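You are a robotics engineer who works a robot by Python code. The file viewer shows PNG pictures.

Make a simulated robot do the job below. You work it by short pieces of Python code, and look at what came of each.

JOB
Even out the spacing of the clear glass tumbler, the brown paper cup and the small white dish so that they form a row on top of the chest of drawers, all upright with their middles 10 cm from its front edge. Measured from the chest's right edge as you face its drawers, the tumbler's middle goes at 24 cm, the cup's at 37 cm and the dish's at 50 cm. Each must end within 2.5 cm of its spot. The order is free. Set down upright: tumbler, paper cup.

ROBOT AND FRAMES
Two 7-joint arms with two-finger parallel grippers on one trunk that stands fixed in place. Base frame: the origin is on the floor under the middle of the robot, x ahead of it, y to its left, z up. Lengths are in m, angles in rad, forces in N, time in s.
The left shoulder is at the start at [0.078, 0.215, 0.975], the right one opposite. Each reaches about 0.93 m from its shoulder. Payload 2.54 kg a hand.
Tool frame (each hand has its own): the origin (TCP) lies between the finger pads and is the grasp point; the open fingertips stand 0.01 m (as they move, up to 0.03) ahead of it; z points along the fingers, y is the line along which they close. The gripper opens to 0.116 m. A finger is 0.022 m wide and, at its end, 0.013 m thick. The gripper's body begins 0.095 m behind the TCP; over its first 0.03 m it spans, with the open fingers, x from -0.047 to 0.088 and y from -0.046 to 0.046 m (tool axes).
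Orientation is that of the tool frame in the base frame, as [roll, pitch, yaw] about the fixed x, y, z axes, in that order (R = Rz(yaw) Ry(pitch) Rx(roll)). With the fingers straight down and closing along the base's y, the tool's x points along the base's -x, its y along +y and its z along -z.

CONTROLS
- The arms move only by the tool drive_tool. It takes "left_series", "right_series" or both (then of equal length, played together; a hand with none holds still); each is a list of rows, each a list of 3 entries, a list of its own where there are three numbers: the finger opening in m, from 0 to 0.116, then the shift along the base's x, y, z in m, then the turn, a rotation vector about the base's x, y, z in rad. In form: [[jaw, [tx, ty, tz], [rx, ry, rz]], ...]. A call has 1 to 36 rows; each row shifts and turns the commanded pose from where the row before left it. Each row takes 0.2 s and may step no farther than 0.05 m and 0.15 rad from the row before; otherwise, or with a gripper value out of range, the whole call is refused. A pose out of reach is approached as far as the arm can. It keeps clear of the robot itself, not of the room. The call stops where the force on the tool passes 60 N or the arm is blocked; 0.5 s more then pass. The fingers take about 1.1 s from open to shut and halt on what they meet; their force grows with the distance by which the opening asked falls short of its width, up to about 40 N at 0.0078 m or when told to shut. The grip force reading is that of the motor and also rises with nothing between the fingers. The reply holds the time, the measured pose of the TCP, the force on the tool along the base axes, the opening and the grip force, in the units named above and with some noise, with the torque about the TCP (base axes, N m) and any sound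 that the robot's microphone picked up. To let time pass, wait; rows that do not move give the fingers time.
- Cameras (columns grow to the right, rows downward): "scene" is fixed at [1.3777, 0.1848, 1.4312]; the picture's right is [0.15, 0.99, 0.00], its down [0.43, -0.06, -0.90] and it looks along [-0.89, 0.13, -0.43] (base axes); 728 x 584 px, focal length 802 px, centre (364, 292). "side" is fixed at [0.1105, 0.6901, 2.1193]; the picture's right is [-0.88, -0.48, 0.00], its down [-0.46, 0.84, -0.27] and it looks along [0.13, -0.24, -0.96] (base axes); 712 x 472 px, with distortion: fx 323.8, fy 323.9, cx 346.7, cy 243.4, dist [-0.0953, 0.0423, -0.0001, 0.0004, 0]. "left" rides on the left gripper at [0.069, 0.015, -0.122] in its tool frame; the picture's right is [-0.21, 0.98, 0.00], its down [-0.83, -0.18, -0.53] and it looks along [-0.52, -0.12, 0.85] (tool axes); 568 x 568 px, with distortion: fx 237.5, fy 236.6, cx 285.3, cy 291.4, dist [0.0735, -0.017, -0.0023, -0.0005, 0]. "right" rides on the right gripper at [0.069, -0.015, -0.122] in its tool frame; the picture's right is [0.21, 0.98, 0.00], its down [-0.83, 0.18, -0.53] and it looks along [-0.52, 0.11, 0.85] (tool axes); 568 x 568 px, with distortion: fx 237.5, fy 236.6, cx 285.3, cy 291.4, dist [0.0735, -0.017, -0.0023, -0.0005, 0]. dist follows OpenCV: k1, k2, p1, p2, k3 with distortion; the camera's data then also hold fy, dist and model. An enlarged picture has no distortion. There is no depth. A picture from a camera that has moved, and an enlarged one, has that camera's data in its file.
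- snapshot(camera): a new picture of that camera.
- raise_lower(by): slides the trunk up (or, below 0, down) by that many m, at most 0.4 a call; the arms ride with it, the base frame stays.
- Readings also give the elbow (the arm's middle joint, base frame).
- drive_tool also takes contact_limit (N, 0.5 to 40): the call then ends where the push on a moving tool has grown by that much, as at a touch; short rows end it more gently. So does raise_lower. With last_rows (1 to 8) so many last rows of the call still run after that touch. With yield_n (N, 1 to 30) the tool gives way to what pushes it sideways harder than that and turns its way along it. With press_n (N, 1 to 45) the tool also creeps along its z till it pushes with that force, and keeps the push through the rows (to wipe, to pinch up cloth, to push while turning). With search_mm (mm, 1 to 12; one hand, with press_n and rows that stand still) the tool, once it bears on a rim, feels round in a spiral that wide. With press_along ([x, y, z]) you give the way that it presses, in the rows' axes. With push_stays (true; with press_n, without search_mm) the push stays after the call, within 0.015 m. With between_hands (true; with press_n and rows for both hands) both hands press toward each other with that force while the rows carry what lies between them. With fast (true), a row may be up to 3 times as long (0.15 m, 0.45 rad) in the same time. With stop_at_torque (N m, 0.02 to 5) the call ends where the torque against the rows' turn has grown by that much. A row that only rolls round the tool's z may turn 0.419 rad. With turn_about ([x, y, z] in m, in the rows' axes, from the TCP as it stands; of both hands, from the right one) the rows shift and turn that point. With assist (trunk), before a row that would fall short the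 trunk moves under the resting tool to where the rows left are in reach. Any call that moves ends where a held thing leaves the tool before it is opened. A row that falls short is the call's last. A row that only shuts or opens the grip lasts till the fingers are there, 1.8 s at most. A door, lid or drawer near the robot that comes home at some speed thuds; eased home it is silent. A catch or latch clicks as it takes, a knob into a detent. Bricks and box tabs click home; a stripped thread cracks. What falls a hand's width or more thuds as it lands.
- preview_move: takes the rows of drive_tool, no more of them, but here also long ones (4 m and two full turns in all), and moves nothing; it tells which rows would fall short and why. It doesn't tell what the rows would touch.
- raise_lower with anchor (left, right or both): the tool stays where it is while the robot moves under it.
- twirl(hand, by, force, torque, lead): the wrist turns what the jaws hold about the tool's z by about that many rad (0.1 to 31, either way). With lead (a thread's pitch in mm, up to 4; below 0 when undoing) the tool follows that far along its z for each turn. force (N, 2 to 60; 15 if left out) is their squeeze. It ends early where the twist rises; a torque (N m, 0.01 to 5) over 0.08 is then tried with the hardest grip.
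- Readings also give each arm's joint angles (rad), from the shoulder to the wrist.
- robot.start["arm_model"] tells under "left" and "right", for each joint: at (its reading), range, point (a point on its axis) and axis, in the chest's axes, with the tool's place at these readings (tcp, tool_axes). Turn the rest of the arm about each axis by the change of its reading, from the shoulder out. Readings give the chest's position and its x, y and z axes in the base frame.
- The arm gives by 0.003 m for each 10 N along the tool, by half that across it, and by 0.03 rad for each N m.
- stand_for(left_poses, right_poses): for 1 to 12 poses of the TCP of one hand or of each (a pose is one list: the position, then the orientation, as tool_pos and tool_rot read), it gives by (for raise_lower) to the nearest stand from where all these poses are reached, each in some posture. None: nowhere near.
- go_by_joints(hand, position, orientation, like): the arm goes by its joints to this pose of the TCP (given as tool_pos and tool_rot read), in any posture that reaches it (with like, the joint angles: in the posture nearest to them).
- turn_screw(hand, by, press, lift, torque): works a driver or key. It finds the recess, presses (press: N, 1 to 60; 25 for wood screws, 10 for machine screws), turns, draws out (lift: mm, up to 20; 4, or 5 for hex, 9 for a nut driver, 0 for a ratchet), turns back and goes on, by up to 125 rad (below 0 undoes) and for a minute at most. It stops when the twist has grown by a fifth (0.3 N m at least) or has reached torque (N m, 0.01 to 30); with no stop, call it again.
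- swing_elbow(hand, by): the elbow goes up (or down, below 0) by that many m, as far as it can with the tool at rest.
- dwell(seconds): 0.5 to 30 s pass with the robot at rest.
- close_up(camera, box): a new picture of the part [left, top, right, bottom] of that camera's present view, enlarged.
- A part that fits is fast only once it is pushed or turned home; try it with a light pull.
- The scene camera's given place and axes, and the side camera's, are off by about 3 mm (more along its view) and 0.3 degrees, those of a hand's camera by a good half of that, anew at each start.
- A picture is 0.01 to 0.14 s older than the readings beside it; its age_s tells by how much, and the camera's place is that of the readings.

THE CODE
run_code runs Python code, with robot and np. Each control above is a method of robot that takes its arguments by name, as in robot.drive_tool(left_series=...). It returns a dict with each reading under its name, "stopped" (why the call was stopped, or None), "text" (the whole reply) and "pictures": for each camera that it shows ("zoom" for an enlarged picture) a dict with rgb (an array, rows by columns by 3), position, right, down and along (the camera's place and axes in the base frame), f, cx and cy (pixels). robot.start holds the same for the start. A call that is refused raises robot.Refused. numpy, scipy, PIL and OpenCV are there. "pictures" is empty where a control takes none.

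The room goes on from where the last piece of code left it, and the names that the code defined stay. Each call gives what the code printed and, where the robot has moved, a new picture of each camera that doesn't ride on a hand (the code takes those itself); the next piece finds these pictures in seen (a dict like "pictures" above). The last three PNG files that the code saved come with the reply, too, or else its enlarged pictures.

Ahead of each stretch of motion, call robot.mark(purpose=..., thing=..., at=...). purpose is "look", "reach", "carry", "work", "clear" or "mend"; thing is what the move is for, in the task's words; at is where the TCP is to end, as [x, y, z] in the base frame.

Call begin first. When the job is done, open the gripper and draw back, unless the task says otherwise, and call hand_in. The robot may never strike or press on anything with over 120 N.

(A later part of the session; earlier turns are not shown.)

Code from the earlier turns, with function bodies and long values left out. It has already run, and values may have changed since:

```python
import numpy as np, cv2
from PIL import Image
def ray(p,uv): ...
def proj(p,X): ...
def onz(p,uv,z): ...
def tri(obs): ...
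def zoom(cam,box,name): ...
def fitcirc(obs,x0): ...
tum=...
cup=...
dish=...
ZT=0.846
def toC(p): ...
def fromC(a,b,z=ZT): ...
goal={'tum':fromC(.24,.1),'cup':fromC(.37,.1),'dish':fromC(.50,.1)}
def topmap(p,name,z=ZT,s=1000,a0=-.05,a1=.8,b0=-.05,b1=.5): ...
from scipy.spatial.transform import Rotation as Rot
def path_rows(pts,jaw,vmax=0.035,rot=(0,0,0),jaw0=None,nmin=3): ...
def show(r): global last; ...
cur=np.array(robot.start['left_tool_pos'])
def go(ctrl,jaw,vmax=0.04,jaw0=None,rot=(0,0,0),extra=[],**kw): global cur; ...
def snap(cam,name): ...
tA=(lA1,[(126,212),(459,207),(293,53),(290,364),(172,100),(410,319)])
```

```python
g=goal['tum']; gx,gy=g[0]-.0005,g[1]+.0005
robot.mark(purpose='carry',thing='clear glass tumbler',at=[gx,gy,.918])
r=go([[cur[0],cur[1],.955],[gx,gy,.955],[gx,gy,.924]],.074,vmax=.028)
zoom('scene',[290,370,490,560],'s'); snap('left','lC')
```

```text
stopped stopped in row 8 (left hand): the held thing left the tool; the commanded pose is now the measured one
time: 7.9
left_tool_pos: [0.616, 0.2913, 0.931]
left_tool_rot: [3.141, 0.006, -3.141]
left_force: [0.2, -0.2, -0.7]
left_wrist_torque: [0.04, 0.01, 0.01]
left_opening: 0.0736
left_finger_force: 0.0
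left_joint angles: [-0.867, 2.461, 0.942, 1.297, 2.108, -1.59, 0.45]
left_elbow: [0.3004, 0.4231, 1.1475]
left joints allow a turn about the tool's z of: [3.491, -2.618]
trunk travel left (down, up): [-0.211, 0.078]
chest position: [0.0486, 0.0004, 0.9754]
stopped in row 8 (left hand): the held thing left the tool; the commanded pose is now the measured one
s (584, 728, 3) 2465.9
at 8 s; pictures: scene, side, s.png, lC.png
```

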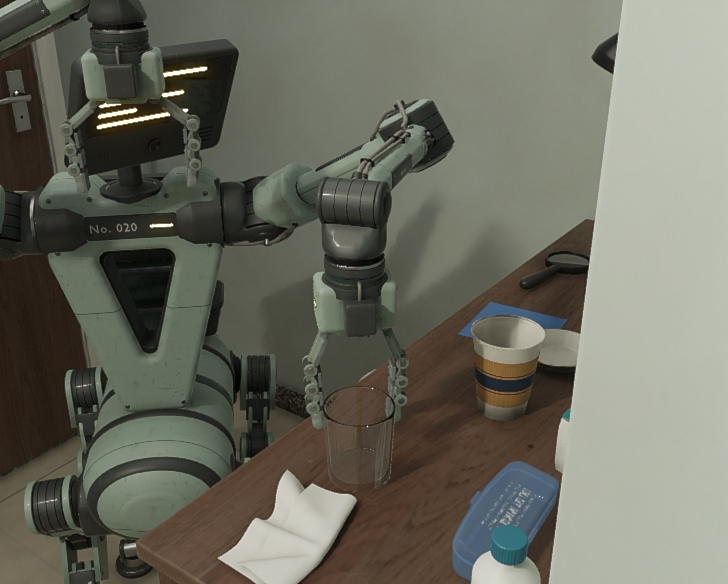

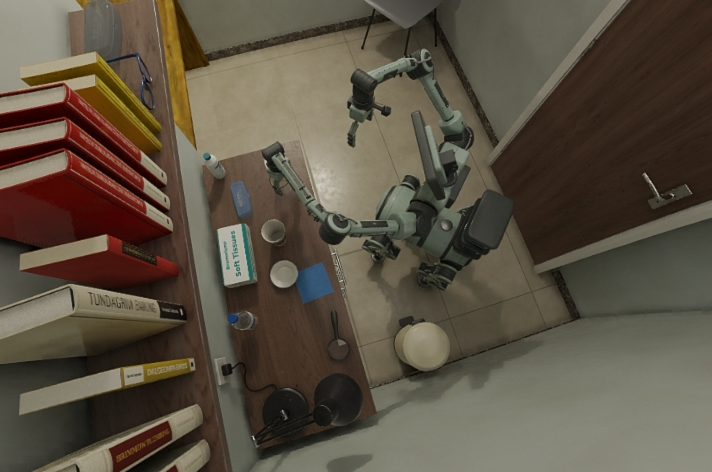

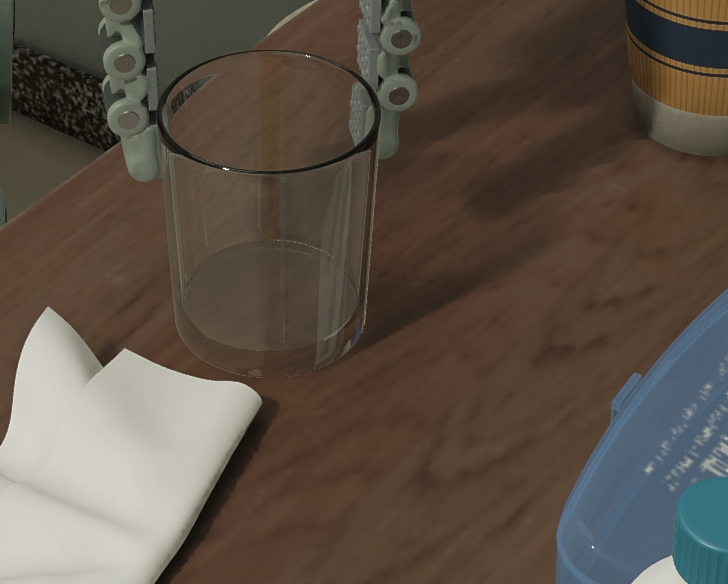

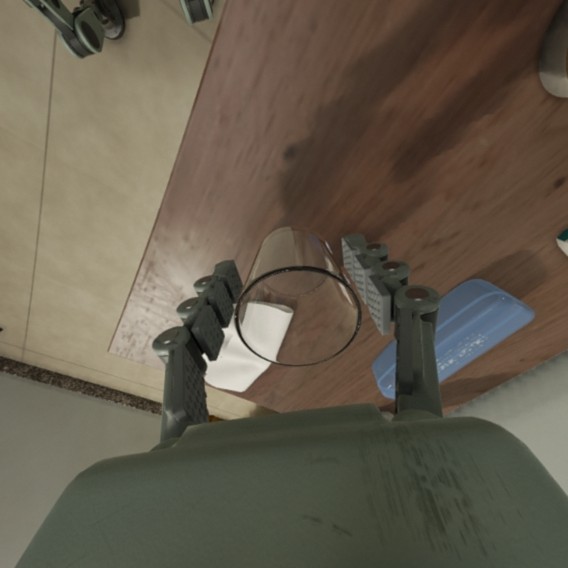

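```python
sC=s
zoom('left',[195,205,405,415],'lC1')
zoom('side',[240,140,320,220],'sd5')
a=fitcirc([(sC,[(158,113),(381,109),(268,50),(268,173)]),(lC,[(234,316),(362,314),(298,266),(298,366)])],[.64,.29,.938,.039]); print(a,toC(a[0]))
b=fitcirc([(lB,[(215,288),(370,288),(292,224),(293,353),(238,243),(345,335)])],[.66,.393,.938,.039]); print(b)
Image.fromarray(cv2.resize(lB['rgb'][180:400,170:420],None,fx=3,fy=3,interpolation=cv2.INTER_CUBIC)).save('lBbig.png')
```

```text
lC1 (568, 568, 3) 648.7
sd5 (475, 712, 3) 1874.3
(array([0.6416, 0.2916, 0.9383, 0.0395]), np.float64(0.0013)) [0.22254661 0.11855909]
(array([ 0.5857,  0.4078,  1.049 , -0.0034]), np.float64(0.0))
at 8 s; pictures: lC1.png, sd5.png, lBbig.png
```

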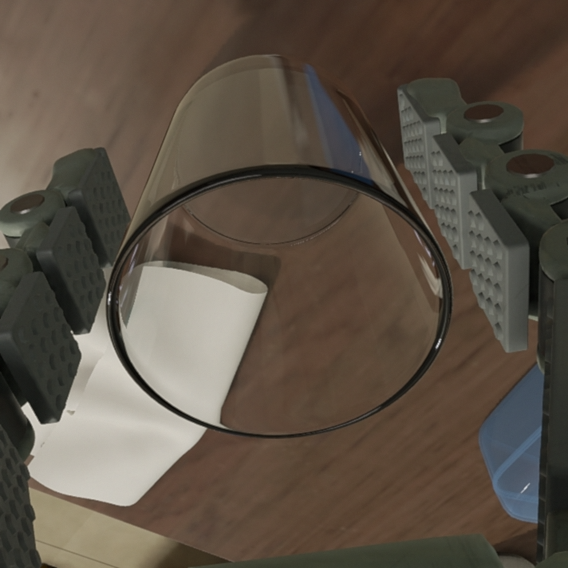

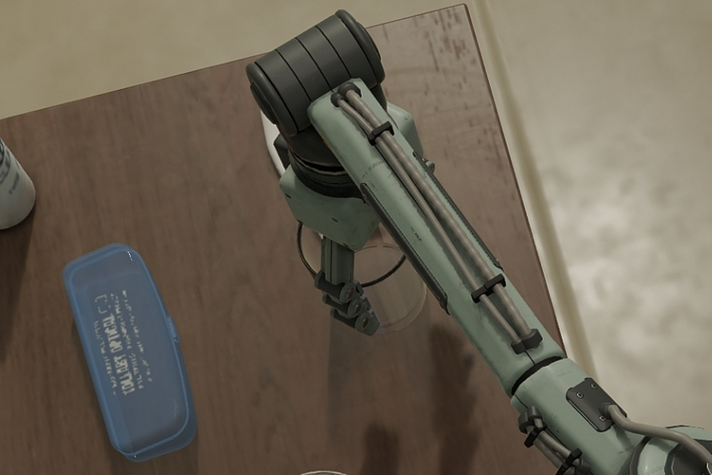

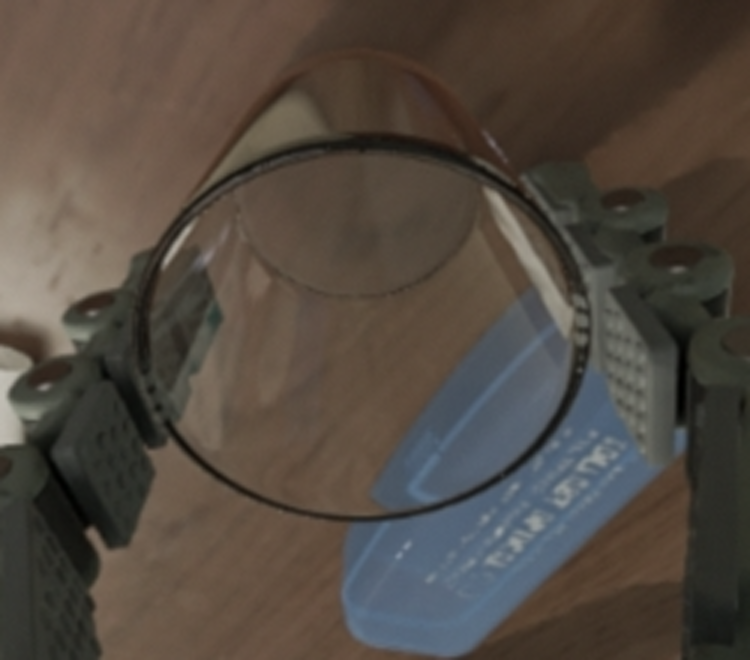

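```python
def onx(p,uv,x):
    o,d=ray(p,uv); return o+d*(x-o[0])/d[0]
zoom('scene',[290,330,430,495],'sD')
print('now (opening .0736) rel TCP')
for q in [(157,180),(156,112),(153,68),(150,52),(148,10)]: print(q,(onx(sC,q,.616+.011)-np.array([.616,.2913,.931])).round(4))
print('open')
for q in [(197,538),(196,477),(193,459),(192,412),(191,395),(190,347),(505,522),(511,462)]: print(q,(onx(g1,q,.3131+.011)-np.array([.3131,.4126,1.1235])).round(4))
print('base',fitcirc([(sC,[(176,325),(363,330),(270,378),(210,364),(330,364)]),(lC1,[(270,54),(200,80),(345,90)])],[.64,.29,.846,.035]))
print(last['text'])
```

```text
sD (584, 728, 3) 2839.5
now (opening .0736) rel TCP
(157, 180) [ 0.011  -0.0403 -0.0292]
(156, 112) [ 0.011  -0.04    0.0005]
(153, 68) [ 0.011  -0.0407  0.0193]
(150, 52) [ 0.011  -0.0416  0.0262]
(148, 10) [ 0.011  -0.0419  0.0437]
open
(197, 538) [ 0.011  -0.0613 -0.0113]
(196, 477) [ 0.011  -0.0617  0.0121]
(193, 459) [ 0.011  -0.0629  0.019 ]
(192, 412) [ 0.011  -0.0633  0.0367]
(191, 395) [ 0.011  -0.0637  0.043 ]
(190, 347) [ 0.011  -0.0641  0.0607]
(505, 522) [ 0.011   0.0575 -0.0104]
(511, 462) [0.011  0.0587 0.0129]
base (array([0.6437, 0.2909, 0.8485, 0.0354]), np.float64(0.001))
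time: 7.9
left_tool_pos: [0.616, 0.2913, 0.931]
left_tool_rot: [3.141, 0.006, -3.141]
left_force: [0.2, -0.2, -0.7]
left_wrist_torque: [0.04, 0.01, 0.01]
left_opening: 0.0736
left_finger_force: 0.0
left_joint angles: [-0.867, 2.461, 0.942, 1.297, 2.108, -1.59, 0.45]
left_elbow: [0.3004, 0.4231, 1.1475]
right_tool_pos: [0.4032, 0.0565, 1.1357]
right_tool_rot: [-3.141, 0.0, -3.141]
right_force: [-0.3, 0.7, 0.4]
right_wrist_torque: [0.01, 0.01, -0.01]
right_opening: 0.1159
right_finger_force: 0.0
right_joint angles: [2.327, 0.122, -1.377, 1.262, -0.876, 2.002, -1.765]
right_elbow: [0.3298, -0.2368, 1.2174]
left joints allow a turn about the tool's z of: [3.491, -2.618]
trunk travel left (down, up): [-0.211, 0.078]
chest position: [0.0486, 0.0004, 0.9754]
chest axes: [[1.0, 0.0, 0.0], [0.0, 1.0, 0.0], [0.0, 0.0, 1.0]]
stopped in row 8 (left hand): the held thing left the tool; the commanded pose is now the measured one
at 8 s; pictures: sD.png
```

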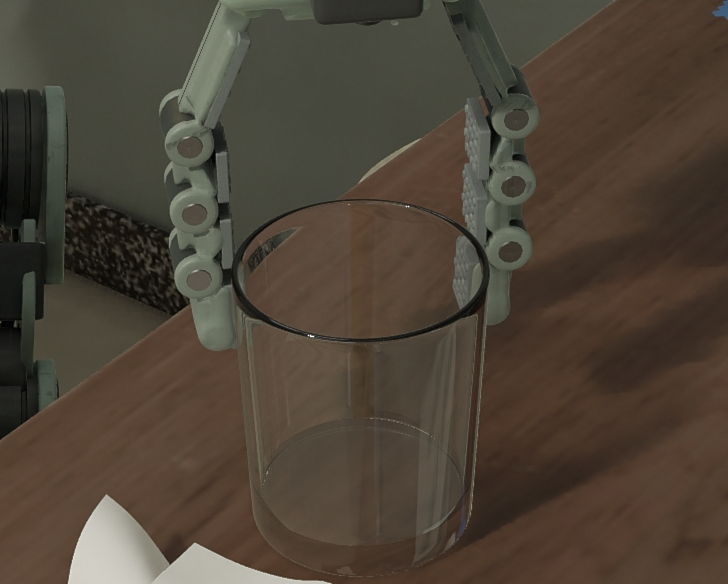

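```python
robot.mark(purpose='mend',thing='clear glass tumbler',at=[.642,.2918,.945])
rows=[[.10,[0,0,0],[0,0,0]]]+path_rows([cur,[.642,.2918,.945]],.10,vmax=.016,rot=(0,0.006,0))+[[.070,[0,0,0],[0,0,0]]]
Rm=Rot.from_euler('xyz',last['left_tool_rot']); Rd=Rot.from_euler('xyz',[np.pi,0,np.pi]); rv=(Rd*Rm.inv()).as_rotvec(); print(rv)
rows=[[.10,[0,0,0],[0,0,0]]]+path_rows([cur,[.642,.2918,.945]],.10,vmax=.016,rot=rv)+[[.070,[0,0,0],[0,0,0]]]
r=robot.drive_tool(left_series=rows); show(r); cur=np.array([.642,.2918,.945])
zoom('scene',[290,330,430,495],'sE'); zoom('left',[175,175,405,405],'lE')
```

```text
[-0.00059443  0.00599982 -0.00059443]
stopped None
time: 10.8
left_tool_pos: [0.6429, 0.2931, 0.9453]
left_tool_rot: [-3.141, 0.0, -3.14]
left_force: [0.0, -0.3, 1.6]
left_wrist_torque: [-0.01, -0.02, 0.0]
left_opening: 0.0776
left_finger_force: 39.7
left_joint angles: [-0.909, 2.539, 0.955, 1.124, 2.133, -1.635, 0.372]
left_elbow: [0.3207, 0.3997, 1.1495]
left joints allow a turn about the tool's z of: [3.316, -2.618]
trunk travel left (down, up): [-0.211, 0.078]
chest position: [0.0485, 0.0003, 0.9755]
sE (584, 728, 3) 2839.5
lE (568, 568, 3) 593.4
at 11 s; pictures: scene, side, sE.png, lE.png
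```

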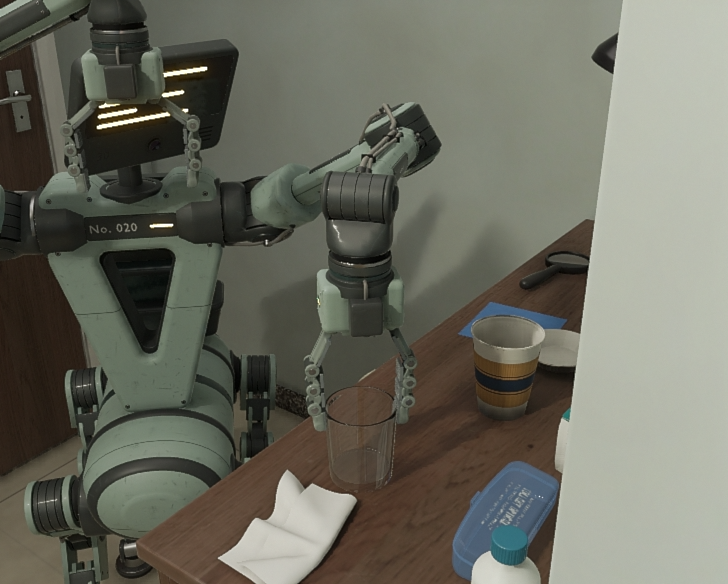

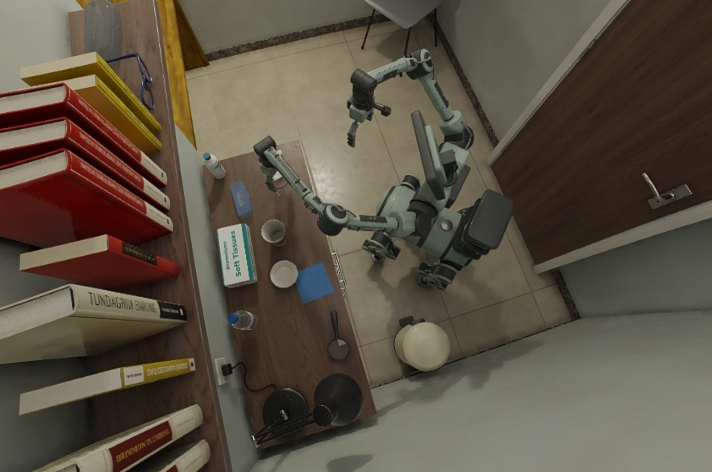

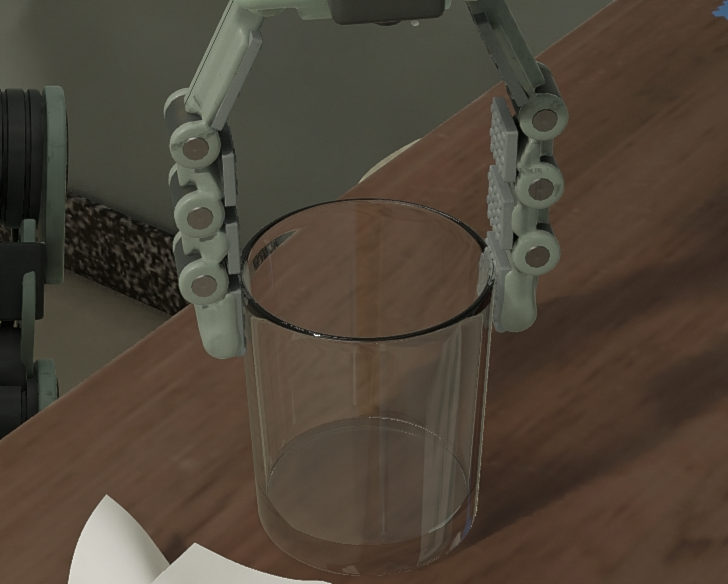

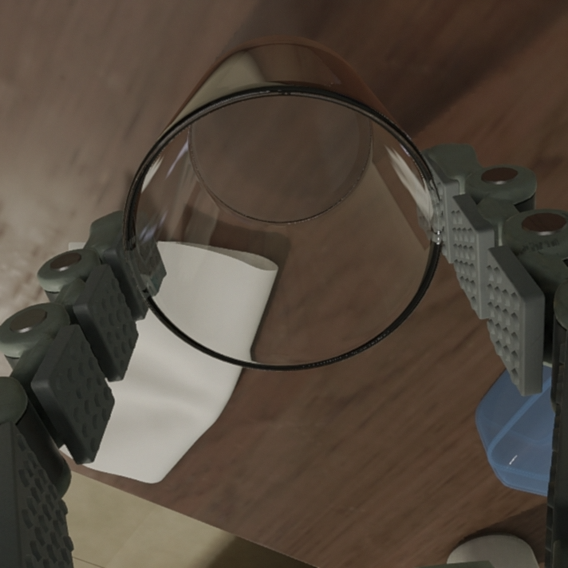

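```python
cur=np.array([.6429,.2931,.945])
gx,gy=goal['tum'][0]+.001,goal['tum'][1]+.001
robot.mark(purpose='carry',thing='clear glass tumbler',at=[gx,gy,.945])
r=go([[cur[0],cur[1],.958],[gx,gy,.958],[gx,gy,.951]],.070,vmax=.010)
zoom('scene',[290,330,430,495],'sF'); zoom('left',[175,175,405,405],'lF')
```

```text
stopped None
time: 12.3
left_tool_pos: [0.6165, 0.2899, 0.9512]
left_tool_rot: [-3.141, 0.0, 3.141]
left_force: [0.1, 0.0, -3.5]
left_wrist_torque: [0.0, -0.02, -0.03]
left_opening: 0.0776
left_finger_force: 39.3
left_joint angles: [-0.85, 2.485, 0.948, 1.25, 2.133, -1.632, 0.433]
left_elbow: [0.3009, 0.415, 1.1541]
left joints allow a turn about the tool's z of: [3.491, -2.618]
trunk travel left (down, up): [-0.211, 0.078]
chest position: [0.0488, 0.0005, 0.9754]
sF (584, 728, 3) 2839.5
lF (568, 568, 3) 593.4
at 12 s; pictures: scene, side, sF.png, lF.png
```

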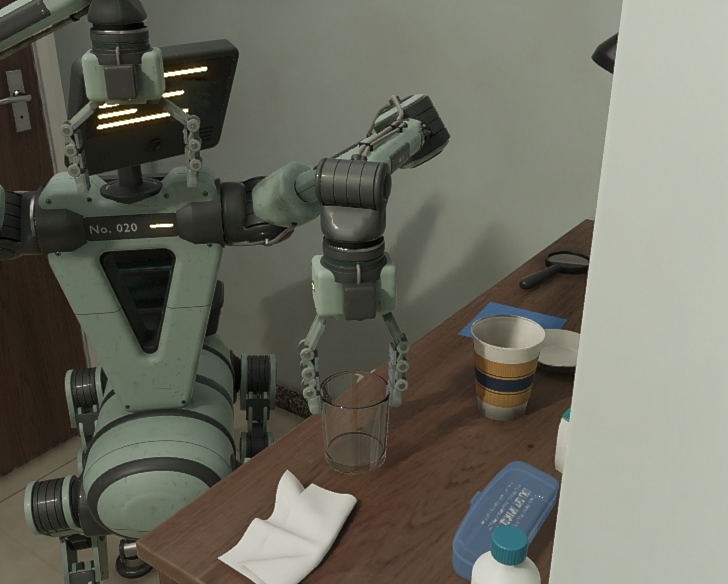

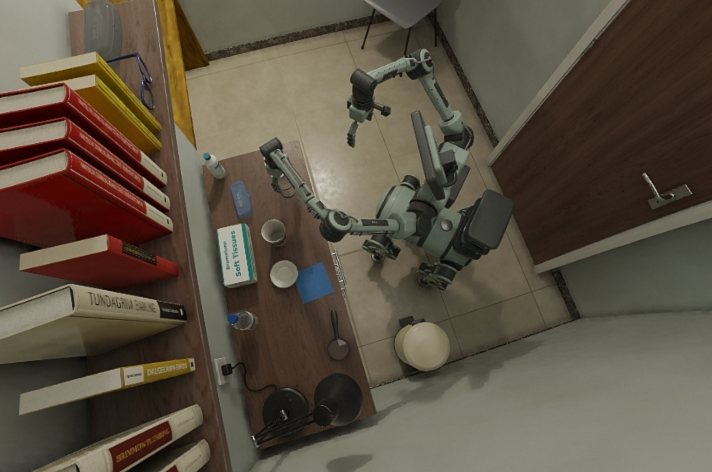

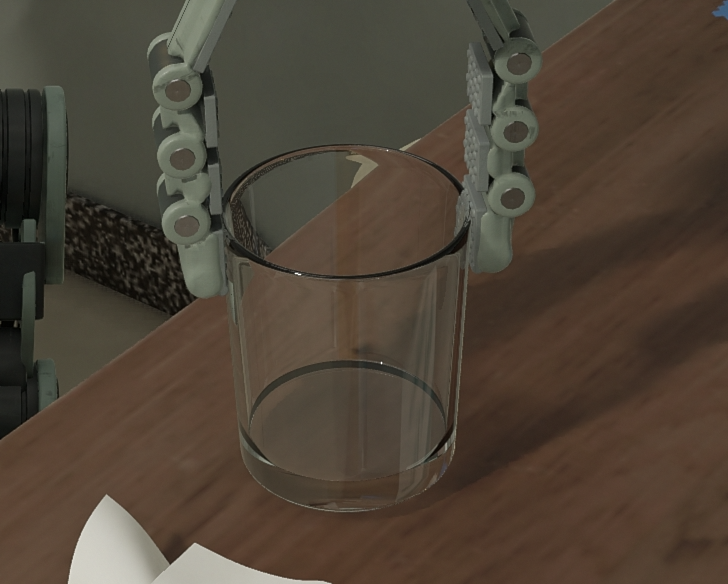

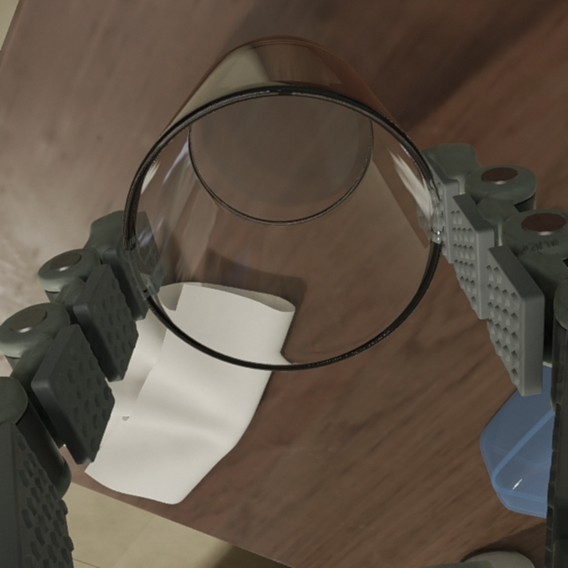

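```python
r=go([[cur[0],cur[1],.9447]],.070,vmax=.003,extra=[[.070,[0,0,0],[0,0,0]]])
```

```text
stopped None
time: 13.4
left_tool_pos: [0.6155, 0.2909, 0.9457]
left_tool_rot: [-3.141, 0.0, -3.14]
left_force: [0.5, -0.1, -1.6]
left_wrist_torque: [0.0, 0.05, -0.03]
left_opening: 0.0776
left_finger_force: 39.2
left_joint angles: [-0.853, 2.478, 0.944, 1.26, 2.128, -1.621, 0.435]
left_elbow: [0.2982, 0.4187, 1.1518]
left joints allow a turn about the tool's z of: [3.491, -2.618]
trunk travel left (down, up): [-0.211, 0.078]
chest position: [0.0487, 0.0004, 0.9755]
at 13 s; pictures: scene, side
```

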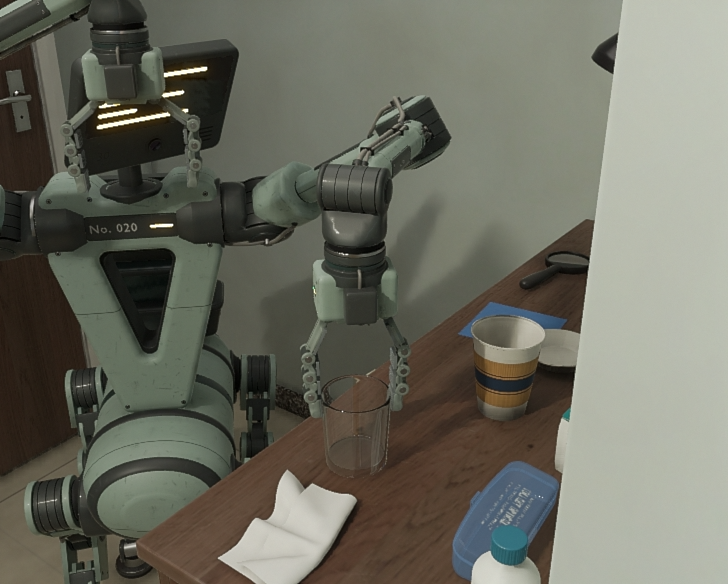

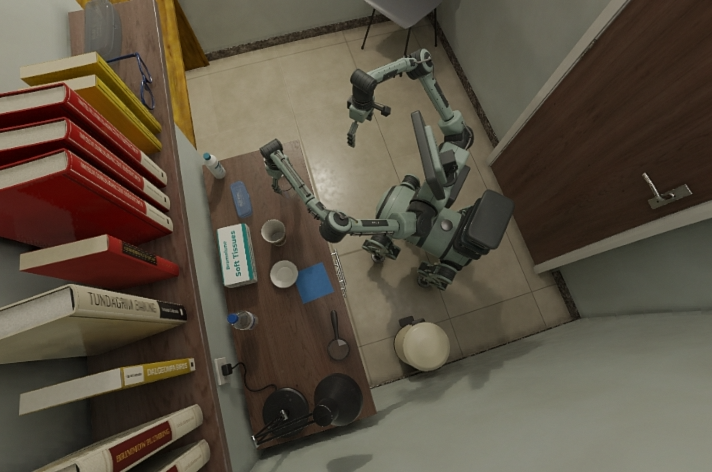

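```python
cur=np.array([.616,.291,.945])
robot.mark(purpose='clear',thing='clear glass tumbler',at=cur.tolist())
r=robot.drive_tool(left_series=[[.116,[0,0,0],[0,0,0]]]); print(r['stopped'],r['left_opening'],r['left_tool_pos'])
assert r['left_opening']>.11
robot.mark(purpose='reach',thing='brown paper cup',at=[.5378,.4932,.96])
r=go([[cur[0],cur[1],1.02],[.5378,.4932,1.02],[.5378,.4932,.995]],.116,vmax=.042)
snap('left','lG'); zoom('left',[175,165,405,395],'lG1')
```

```text
None 0.116 [0.6155, 0.2908, 0.9457]
stopped None
time: 17.1
left_tool_pos: [0.5366, 0.4932, 0.9944]
left_tool_rot: [-3.139, 0.0, -3.14]
left_force: [-0.2, 0.2, -0.2]
left_wrist_torque: [0.01, -0.02, 0.0]
left_opening: 0.116
left_finger_force: 0.1
left_joint angles: [-0.642, 2.149, 0.86, 1.192, 1.958, -1.845, 0.079]
left_elbow: [0.2121, 0.499, 1.1305]
left joints allow a turn about the tool's z of: [3.142, -2.967]
trunk travel left (down, up): [-0.211, 0.078]
chest position: [0.0479, 0.0001, 0.9748]
lG1 (568, 568, 3) 594.1
at 17 s; pictures: scene, side, lG.png, lG1.png
```

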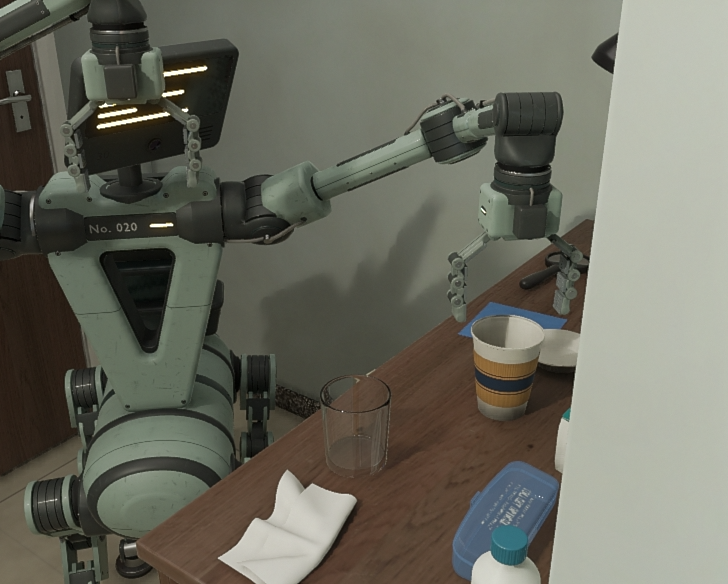

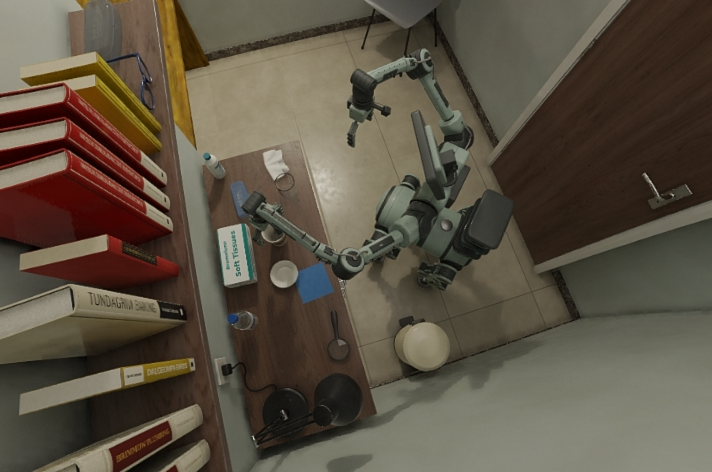

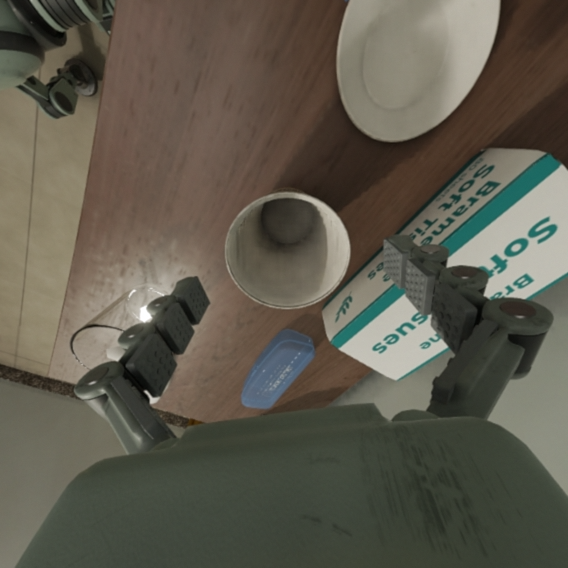

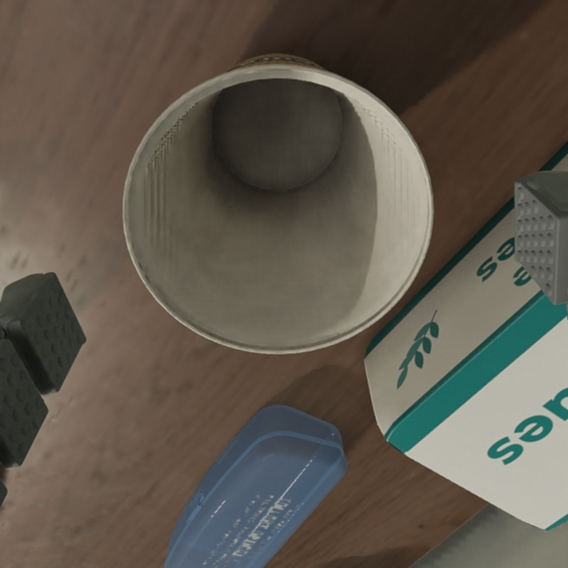

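```python
cG=(lG1,[(122,212),(434,207),(278,63),(277,354),(166,108),(390,311),(165,311),(390,109)])
print(fitcirc(cup+[cG,cG],[.5372,.4928,.96,.0455]))
print(fitcirc([cup[2],cG],[.5372,.4928,.96,.0455]))
zoom('left',[320,0,510,190],'lG2')
zoom('side',[262,158,308,204],'sd6')
zoom('scene',[460,295,580,425],'sG')
```

```text
(array([0.5379, 0.4934, 0.9595, 0.0448]), np.float64(0.0029))
(array([0.5392, 0.4937, 0.9571, 0.045 ]), np.float64(0.0004))
lG2 (568, 568, 3) 747.8
sd6 (475, 712, 3) 3267.0
sG (584, 728, 3) 3604.0
at 17 s; pictures: lG2.png, sd6.png, sG.png
```

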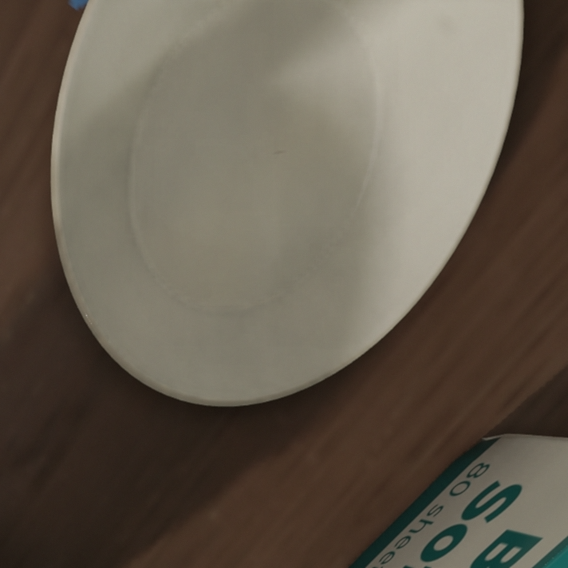

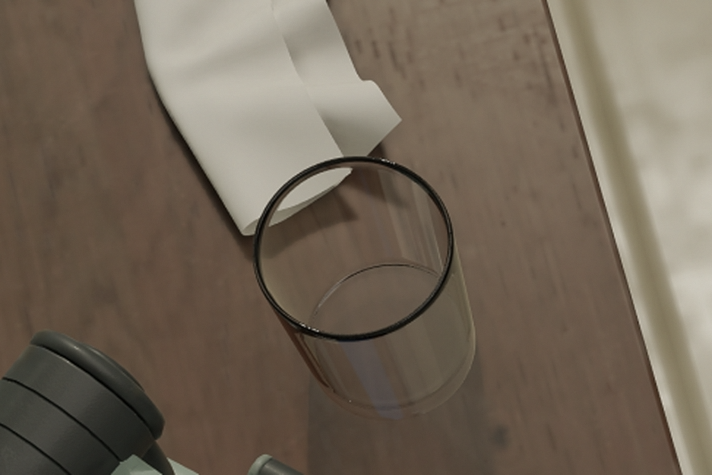

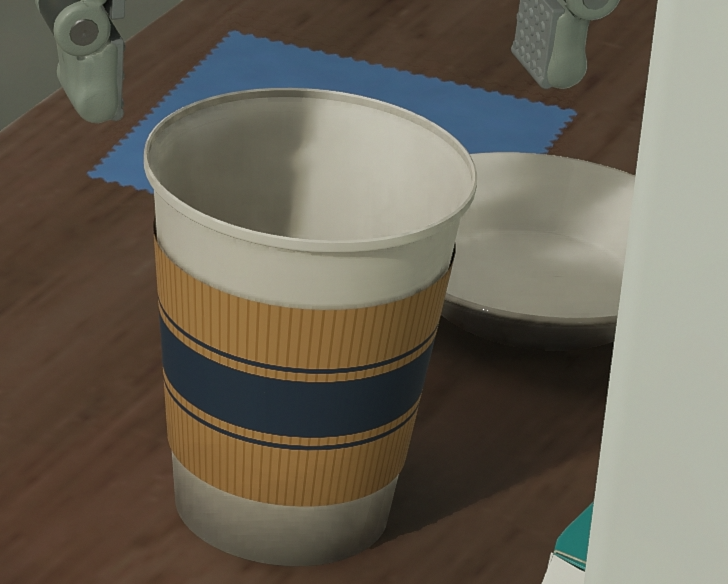

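```python
cur=np.array([.537,.4932,.995])
r=go([[.5383,.4935,.9645]],.116,vmax=.016,extra=[[.0882,[0,0,0],[0,0,0]]])
zoom('scene',[440,275,580,425],'sH'); zoom('left',[175,165,405,395],'lH')
```

```text
stopped None
time: 19.0
left_tool_pos: [0.5387, 0.4928, 0.9641]
left_tool_rot: [-3.141, 0.0, -3.14]
left_force: [0.3, -0.5, 0.0]
left_wrist_torque: [0.03, 0.0, -0.01]
left_opening: 0.0885
left_finger_force: 1.7
left_joint angles: [-0.667, 2.114, 0.843, 1.248, 1.944, -1.787, 0.098]
left_elbow: [0.2064, 0.5083, 1.1194]
left joints allow a turn about the tool's z of: [3.142, -2.967]
trunk travel left (down, up): [-0.211, 0.078]
chest position: [0.0479, 0.0001, 0.9748]
sH (584, 728, 3) 3123.5
lH (568, 568, 3) 594.1
at 19 s; pictures: scene, side, sH.png, lH.png
```

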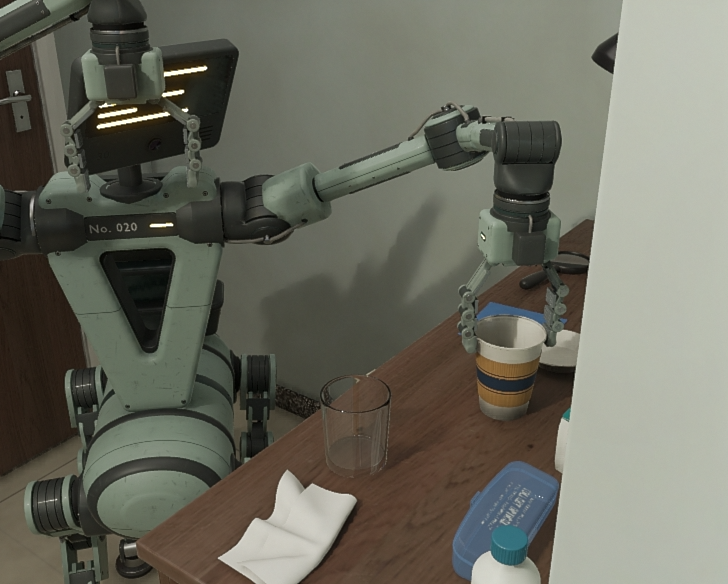

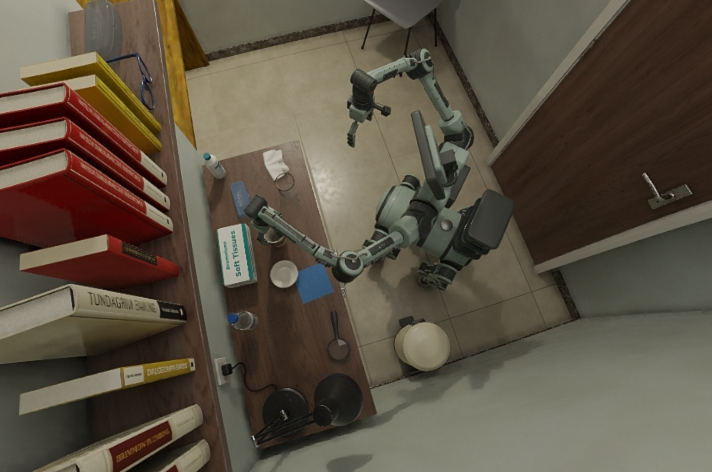

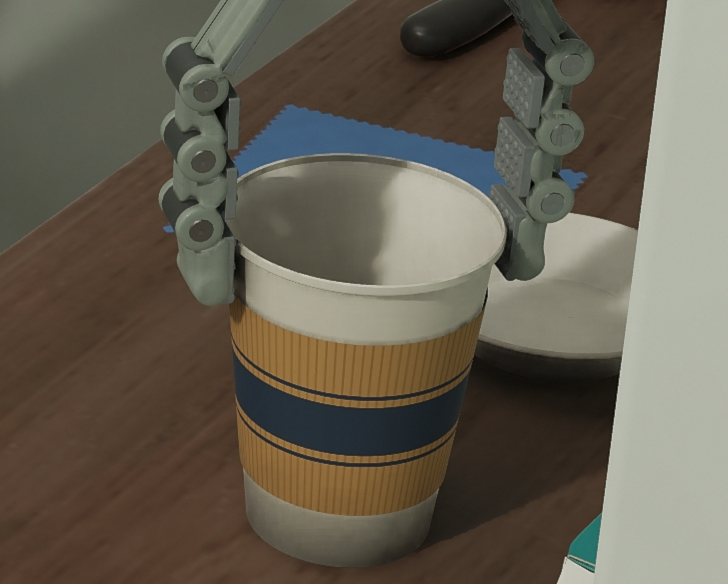

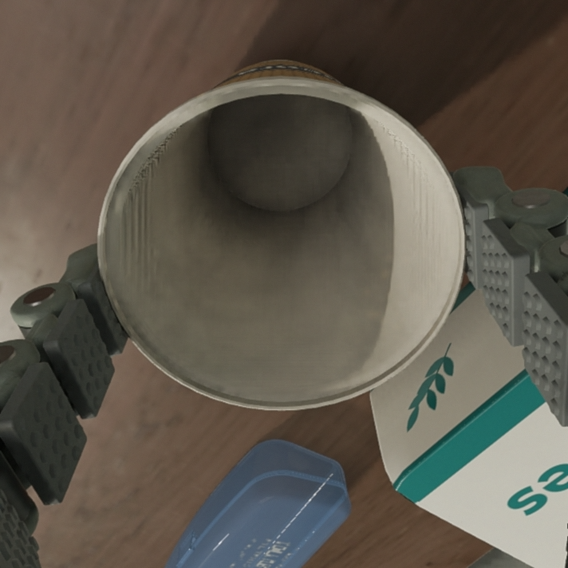

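```python
for i in range(4):
    r=robot.snapshot(camera='left'); print({k:r.get(k) for k in ['time','left_opening','left_finger_force','left_force']}, r['text'][:200])
```

```text
{'time': None, 'left_opening': None, 'left_finger_force': None, 'left_force': None} taken
{'time': None, 'left_opening': None, 'left_finger_force': None, 'left_force': None} taken
{'time': None, 'left_opening': None, 'left_finger_force': None, 'left_force': None} taken
{'time': None, 'left_opening': None, 'left_finger_force': None, 'left_force': None} taken
at 19 s; pictures: none, as the robot has not moved
```

```python
gx,gy=goal['cup'][0]+.0005,goal['cup'][1]+.0005
robot.mark(purpose='carry',thing='brown paper cup',at=[gx,gy,.964])
r=go([[cur[0],cur[1],.973]],.0882,vmax=.005)
zoom('scene',[440,275,580,425],'sI'); zoom('left',[175,165,405,395],'lI')
```

```text
stopped None
time: 19.9
left_tool_pos: [0.5398, 0.4945, 0.973]
left_tool_rot: [-3.141, 0.0, -3.14]
left_force: [0.5, 0.5, -0.5]
left_wrist_torque: [0.0, 0.02, 0.0]
left_opening: 0.0881
left_finger_force: 0.4
left_joint angles: [-0.661, 2.128, 0.845, 1.227, 1.951, -1.801, 0.089]
left_elbow: [0.2087, 0.5037, 1.1224]
left joints allow a turn about the tool's z of: [3.142, -2.967]
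trunk travel left (down, up): [-0.211, 0.078]
chest position: [0.0479, 0.0001, 0.9748]
sI (584, 728, 3) 3123.5
lI (568, 568, 3) 594.1
at 20 s; pictures: scene, side, sI.png, lI.png
```

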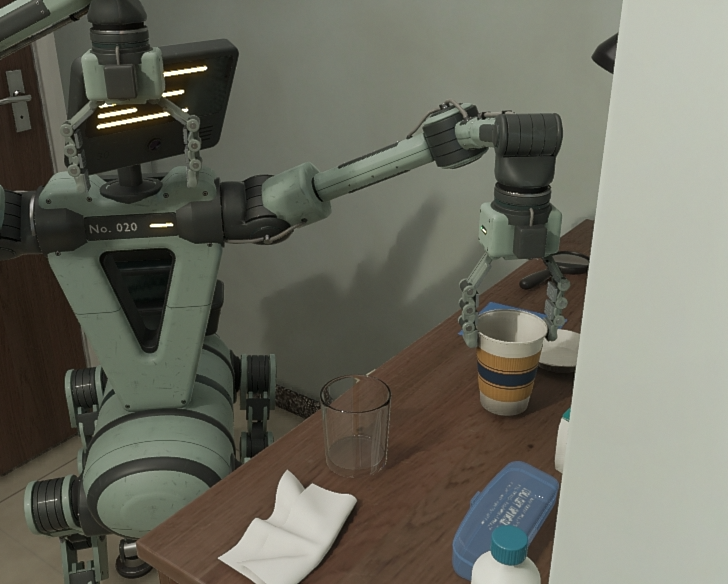

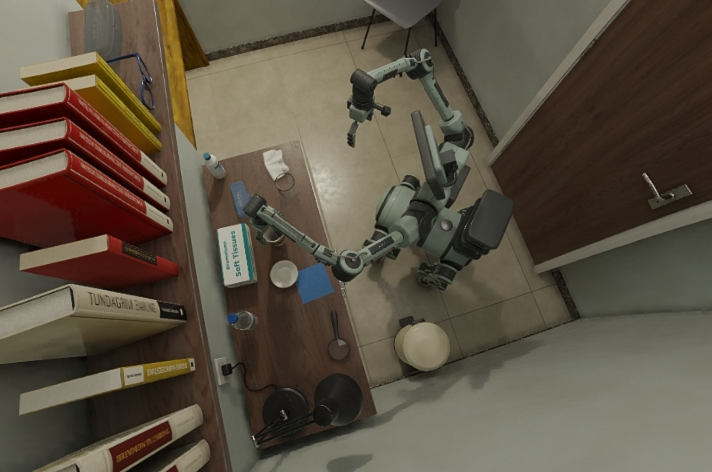

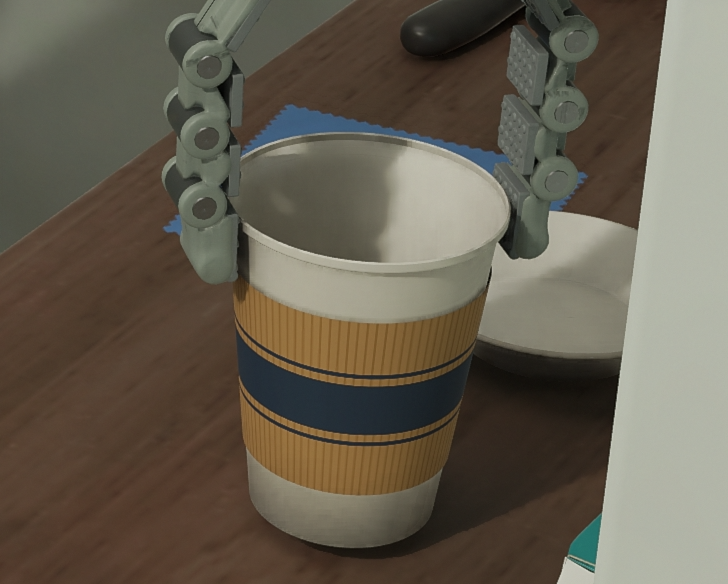

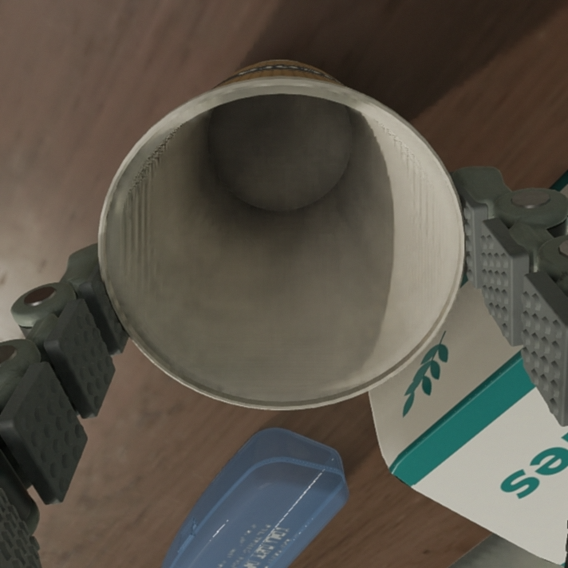

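```python
cur=np.array([.5388,.4938,.973])
r=go([[cur[0],cur[1],.986],[gx,gy,.986],[gx,gy,.969]],.0851,vmax=.018)
zoom('scene',[360,280,520,445],'sJ'); zoom('left',[175,165,405,395],'lJ')
```

```text
stopped None
time: 22.4
left_tool_pos: [0.5245, 0.3806, 0.9679]
left_tool_rot: [-3.141, 0.0, -3.14]
left_force: [-1.2, 0.2, 0.8]
left_wrist_torque: [0.02, 0.0, -0.01]
left_opening: 0.0855
left_finger_force: 1.1
left_joint angles: [-0.63, 2.166, 0.89, 1.515, 2.039, -1.745, 0.407]
left_elbow: [0.2104, 0.4952, 1.135]
left joints allow a turn about the tool's z of: [3.491, -2.793]
trunk travel left (down, up): [-0.211, 0.078]
chest position: [0.0479, 0.0001, 0.9746]
sJ (584, 728, 3) 2839.5
lJ (568, 568, 3) 594.1
at 22 s; pictures: scene, side, sJ.png, lJ.png
```

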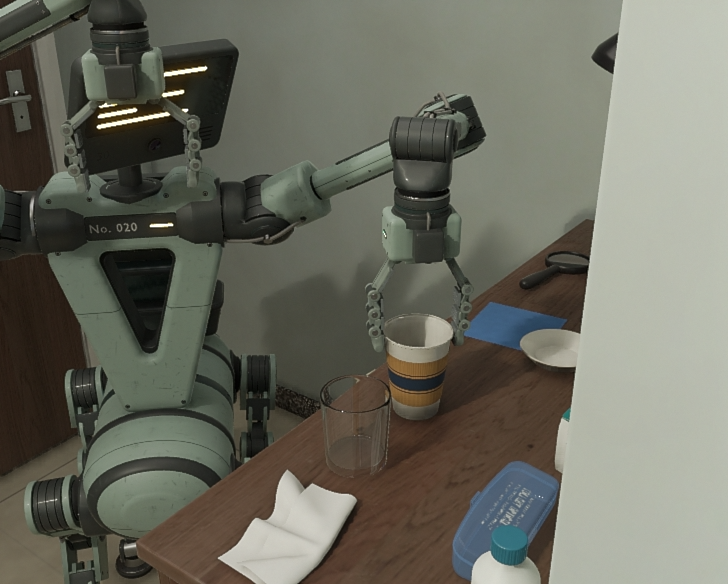

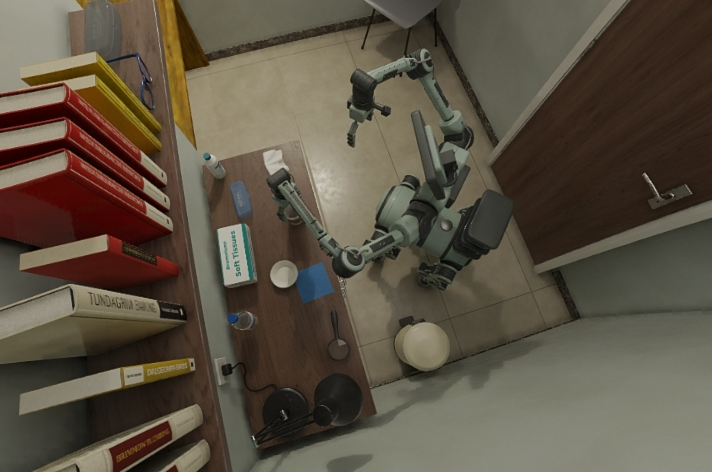

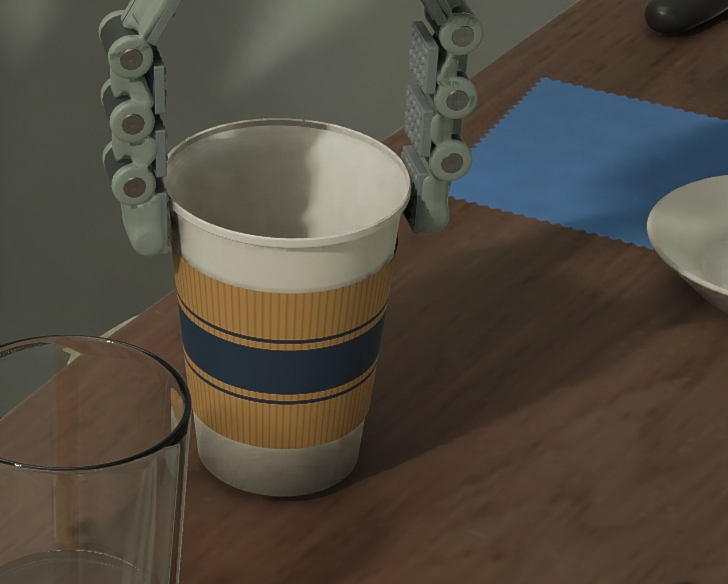

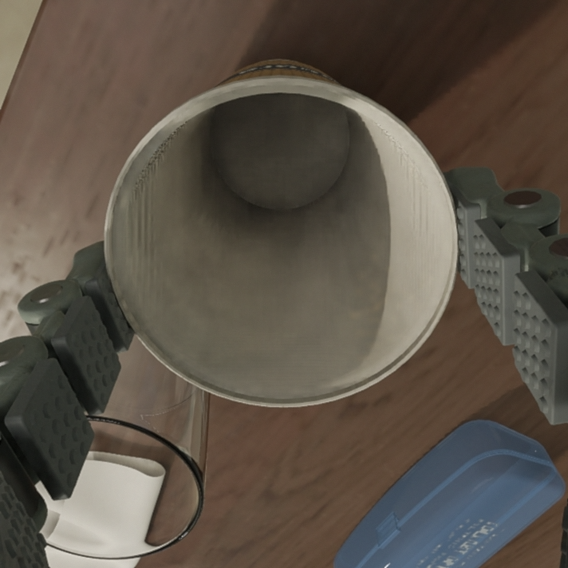

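```python
r=go([[cur[0],cur[1],.9648]],.0851,vmax=.003,extra=[[.0851,[0,0,0],[0,0,0]]])
assert r['stopped'] is None and r['left_tool_pos'][2]<.9665
robot.mark(purpose='clear',thing='brown paper cup',at=cur.tolist())
r=robot.drive_tool(left_series=[[.116,[0,0,0],[0,0,0]]]); print(r['stopped'],r['left_opening'],r['left_tool_pos'])
assert r['left_opening']>.11
cur=np.array(r['left_tool_pos'])
dG=(lG2,[(51,175),(225,407),(523,20),(88,0),(85,322),(400,320),(490,180)])
d,e=fitcirc(dish+[dG],[.4372,.6081,.872,.055]); print(d,e)
assert np.linalg.norm(d[:2]-[.4372,.6081])<.005
robot.mark(purpose='reach',thing='small white dish',at=[float(d[0]),float(d[1]),.868])
r=go([[cur[0],cur[1],1.02],[d[0],d[1],1.02],[d[0],d[1],.902]],.116,vmax=.042)
snap('left','lK'); zoom('left',[175,165,405,395],'lK1'); zoom('scene',[480,280,600,390],'sK')
```

```text
stopped None
time: 23.4
left_tool_pos: [0.5241, 0.3827, 0.9647]
left_tool_rot: [-3.141, 0.0, -3.14]
left_force: [0.4, 0.5, 1.5]
left_wrist_torque: [0.0, -0.01, -0.02]
left_opening: 0.0855
left_finger_force: 1.8
left_joint angles: [-0.632, 2.159, 0.885, 1.522, 2.033, -1.738, 0.407]
left_elbow: [0.2121, 0.4987, 1.1349]
left joints allow a turn about the tool's z of: [3.491, -2.793]
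trunk travel left (down, up): [-0.211, 0.078]
chest position: [0.0479, 0.0001, 0.9746]
None 0.1161 [0.5241, 0.3827, 0.9647]
[0.4376 0.6079 0.8719 0.0547] 0.0023
stopped None
time: 27.2
left_tool_pos: [0.4369, 0.6091, 0.901]
left_tool_rot: [-3.141, 0.0, -3.14]
left_force: [0.6, 0.8, 0.2]
left_wrist_torque: [0.02, 0.03, 0.0]
left_opening: 0.1161
left_finger_force: 0.1
left_joint angles: [-0.131, 1.82, 0.3, 1.384, 1.789, -1.775, -0.11]
left_elbow: [0.1103, 0.5528, 1.0606]
left joints allow a turn about the tool's z of: [2.793, -3.142]
trunk travel left (down, up): [-0.211, 0.078]
chest position: [0.0479, 0.0001, 0.9745]
lK1 (568, 568, 3) 594.1
sK (584, 728, 3) 4259.3
at 27 s; pictures: scene, side, lK.png, lK1.png, sK.png
```

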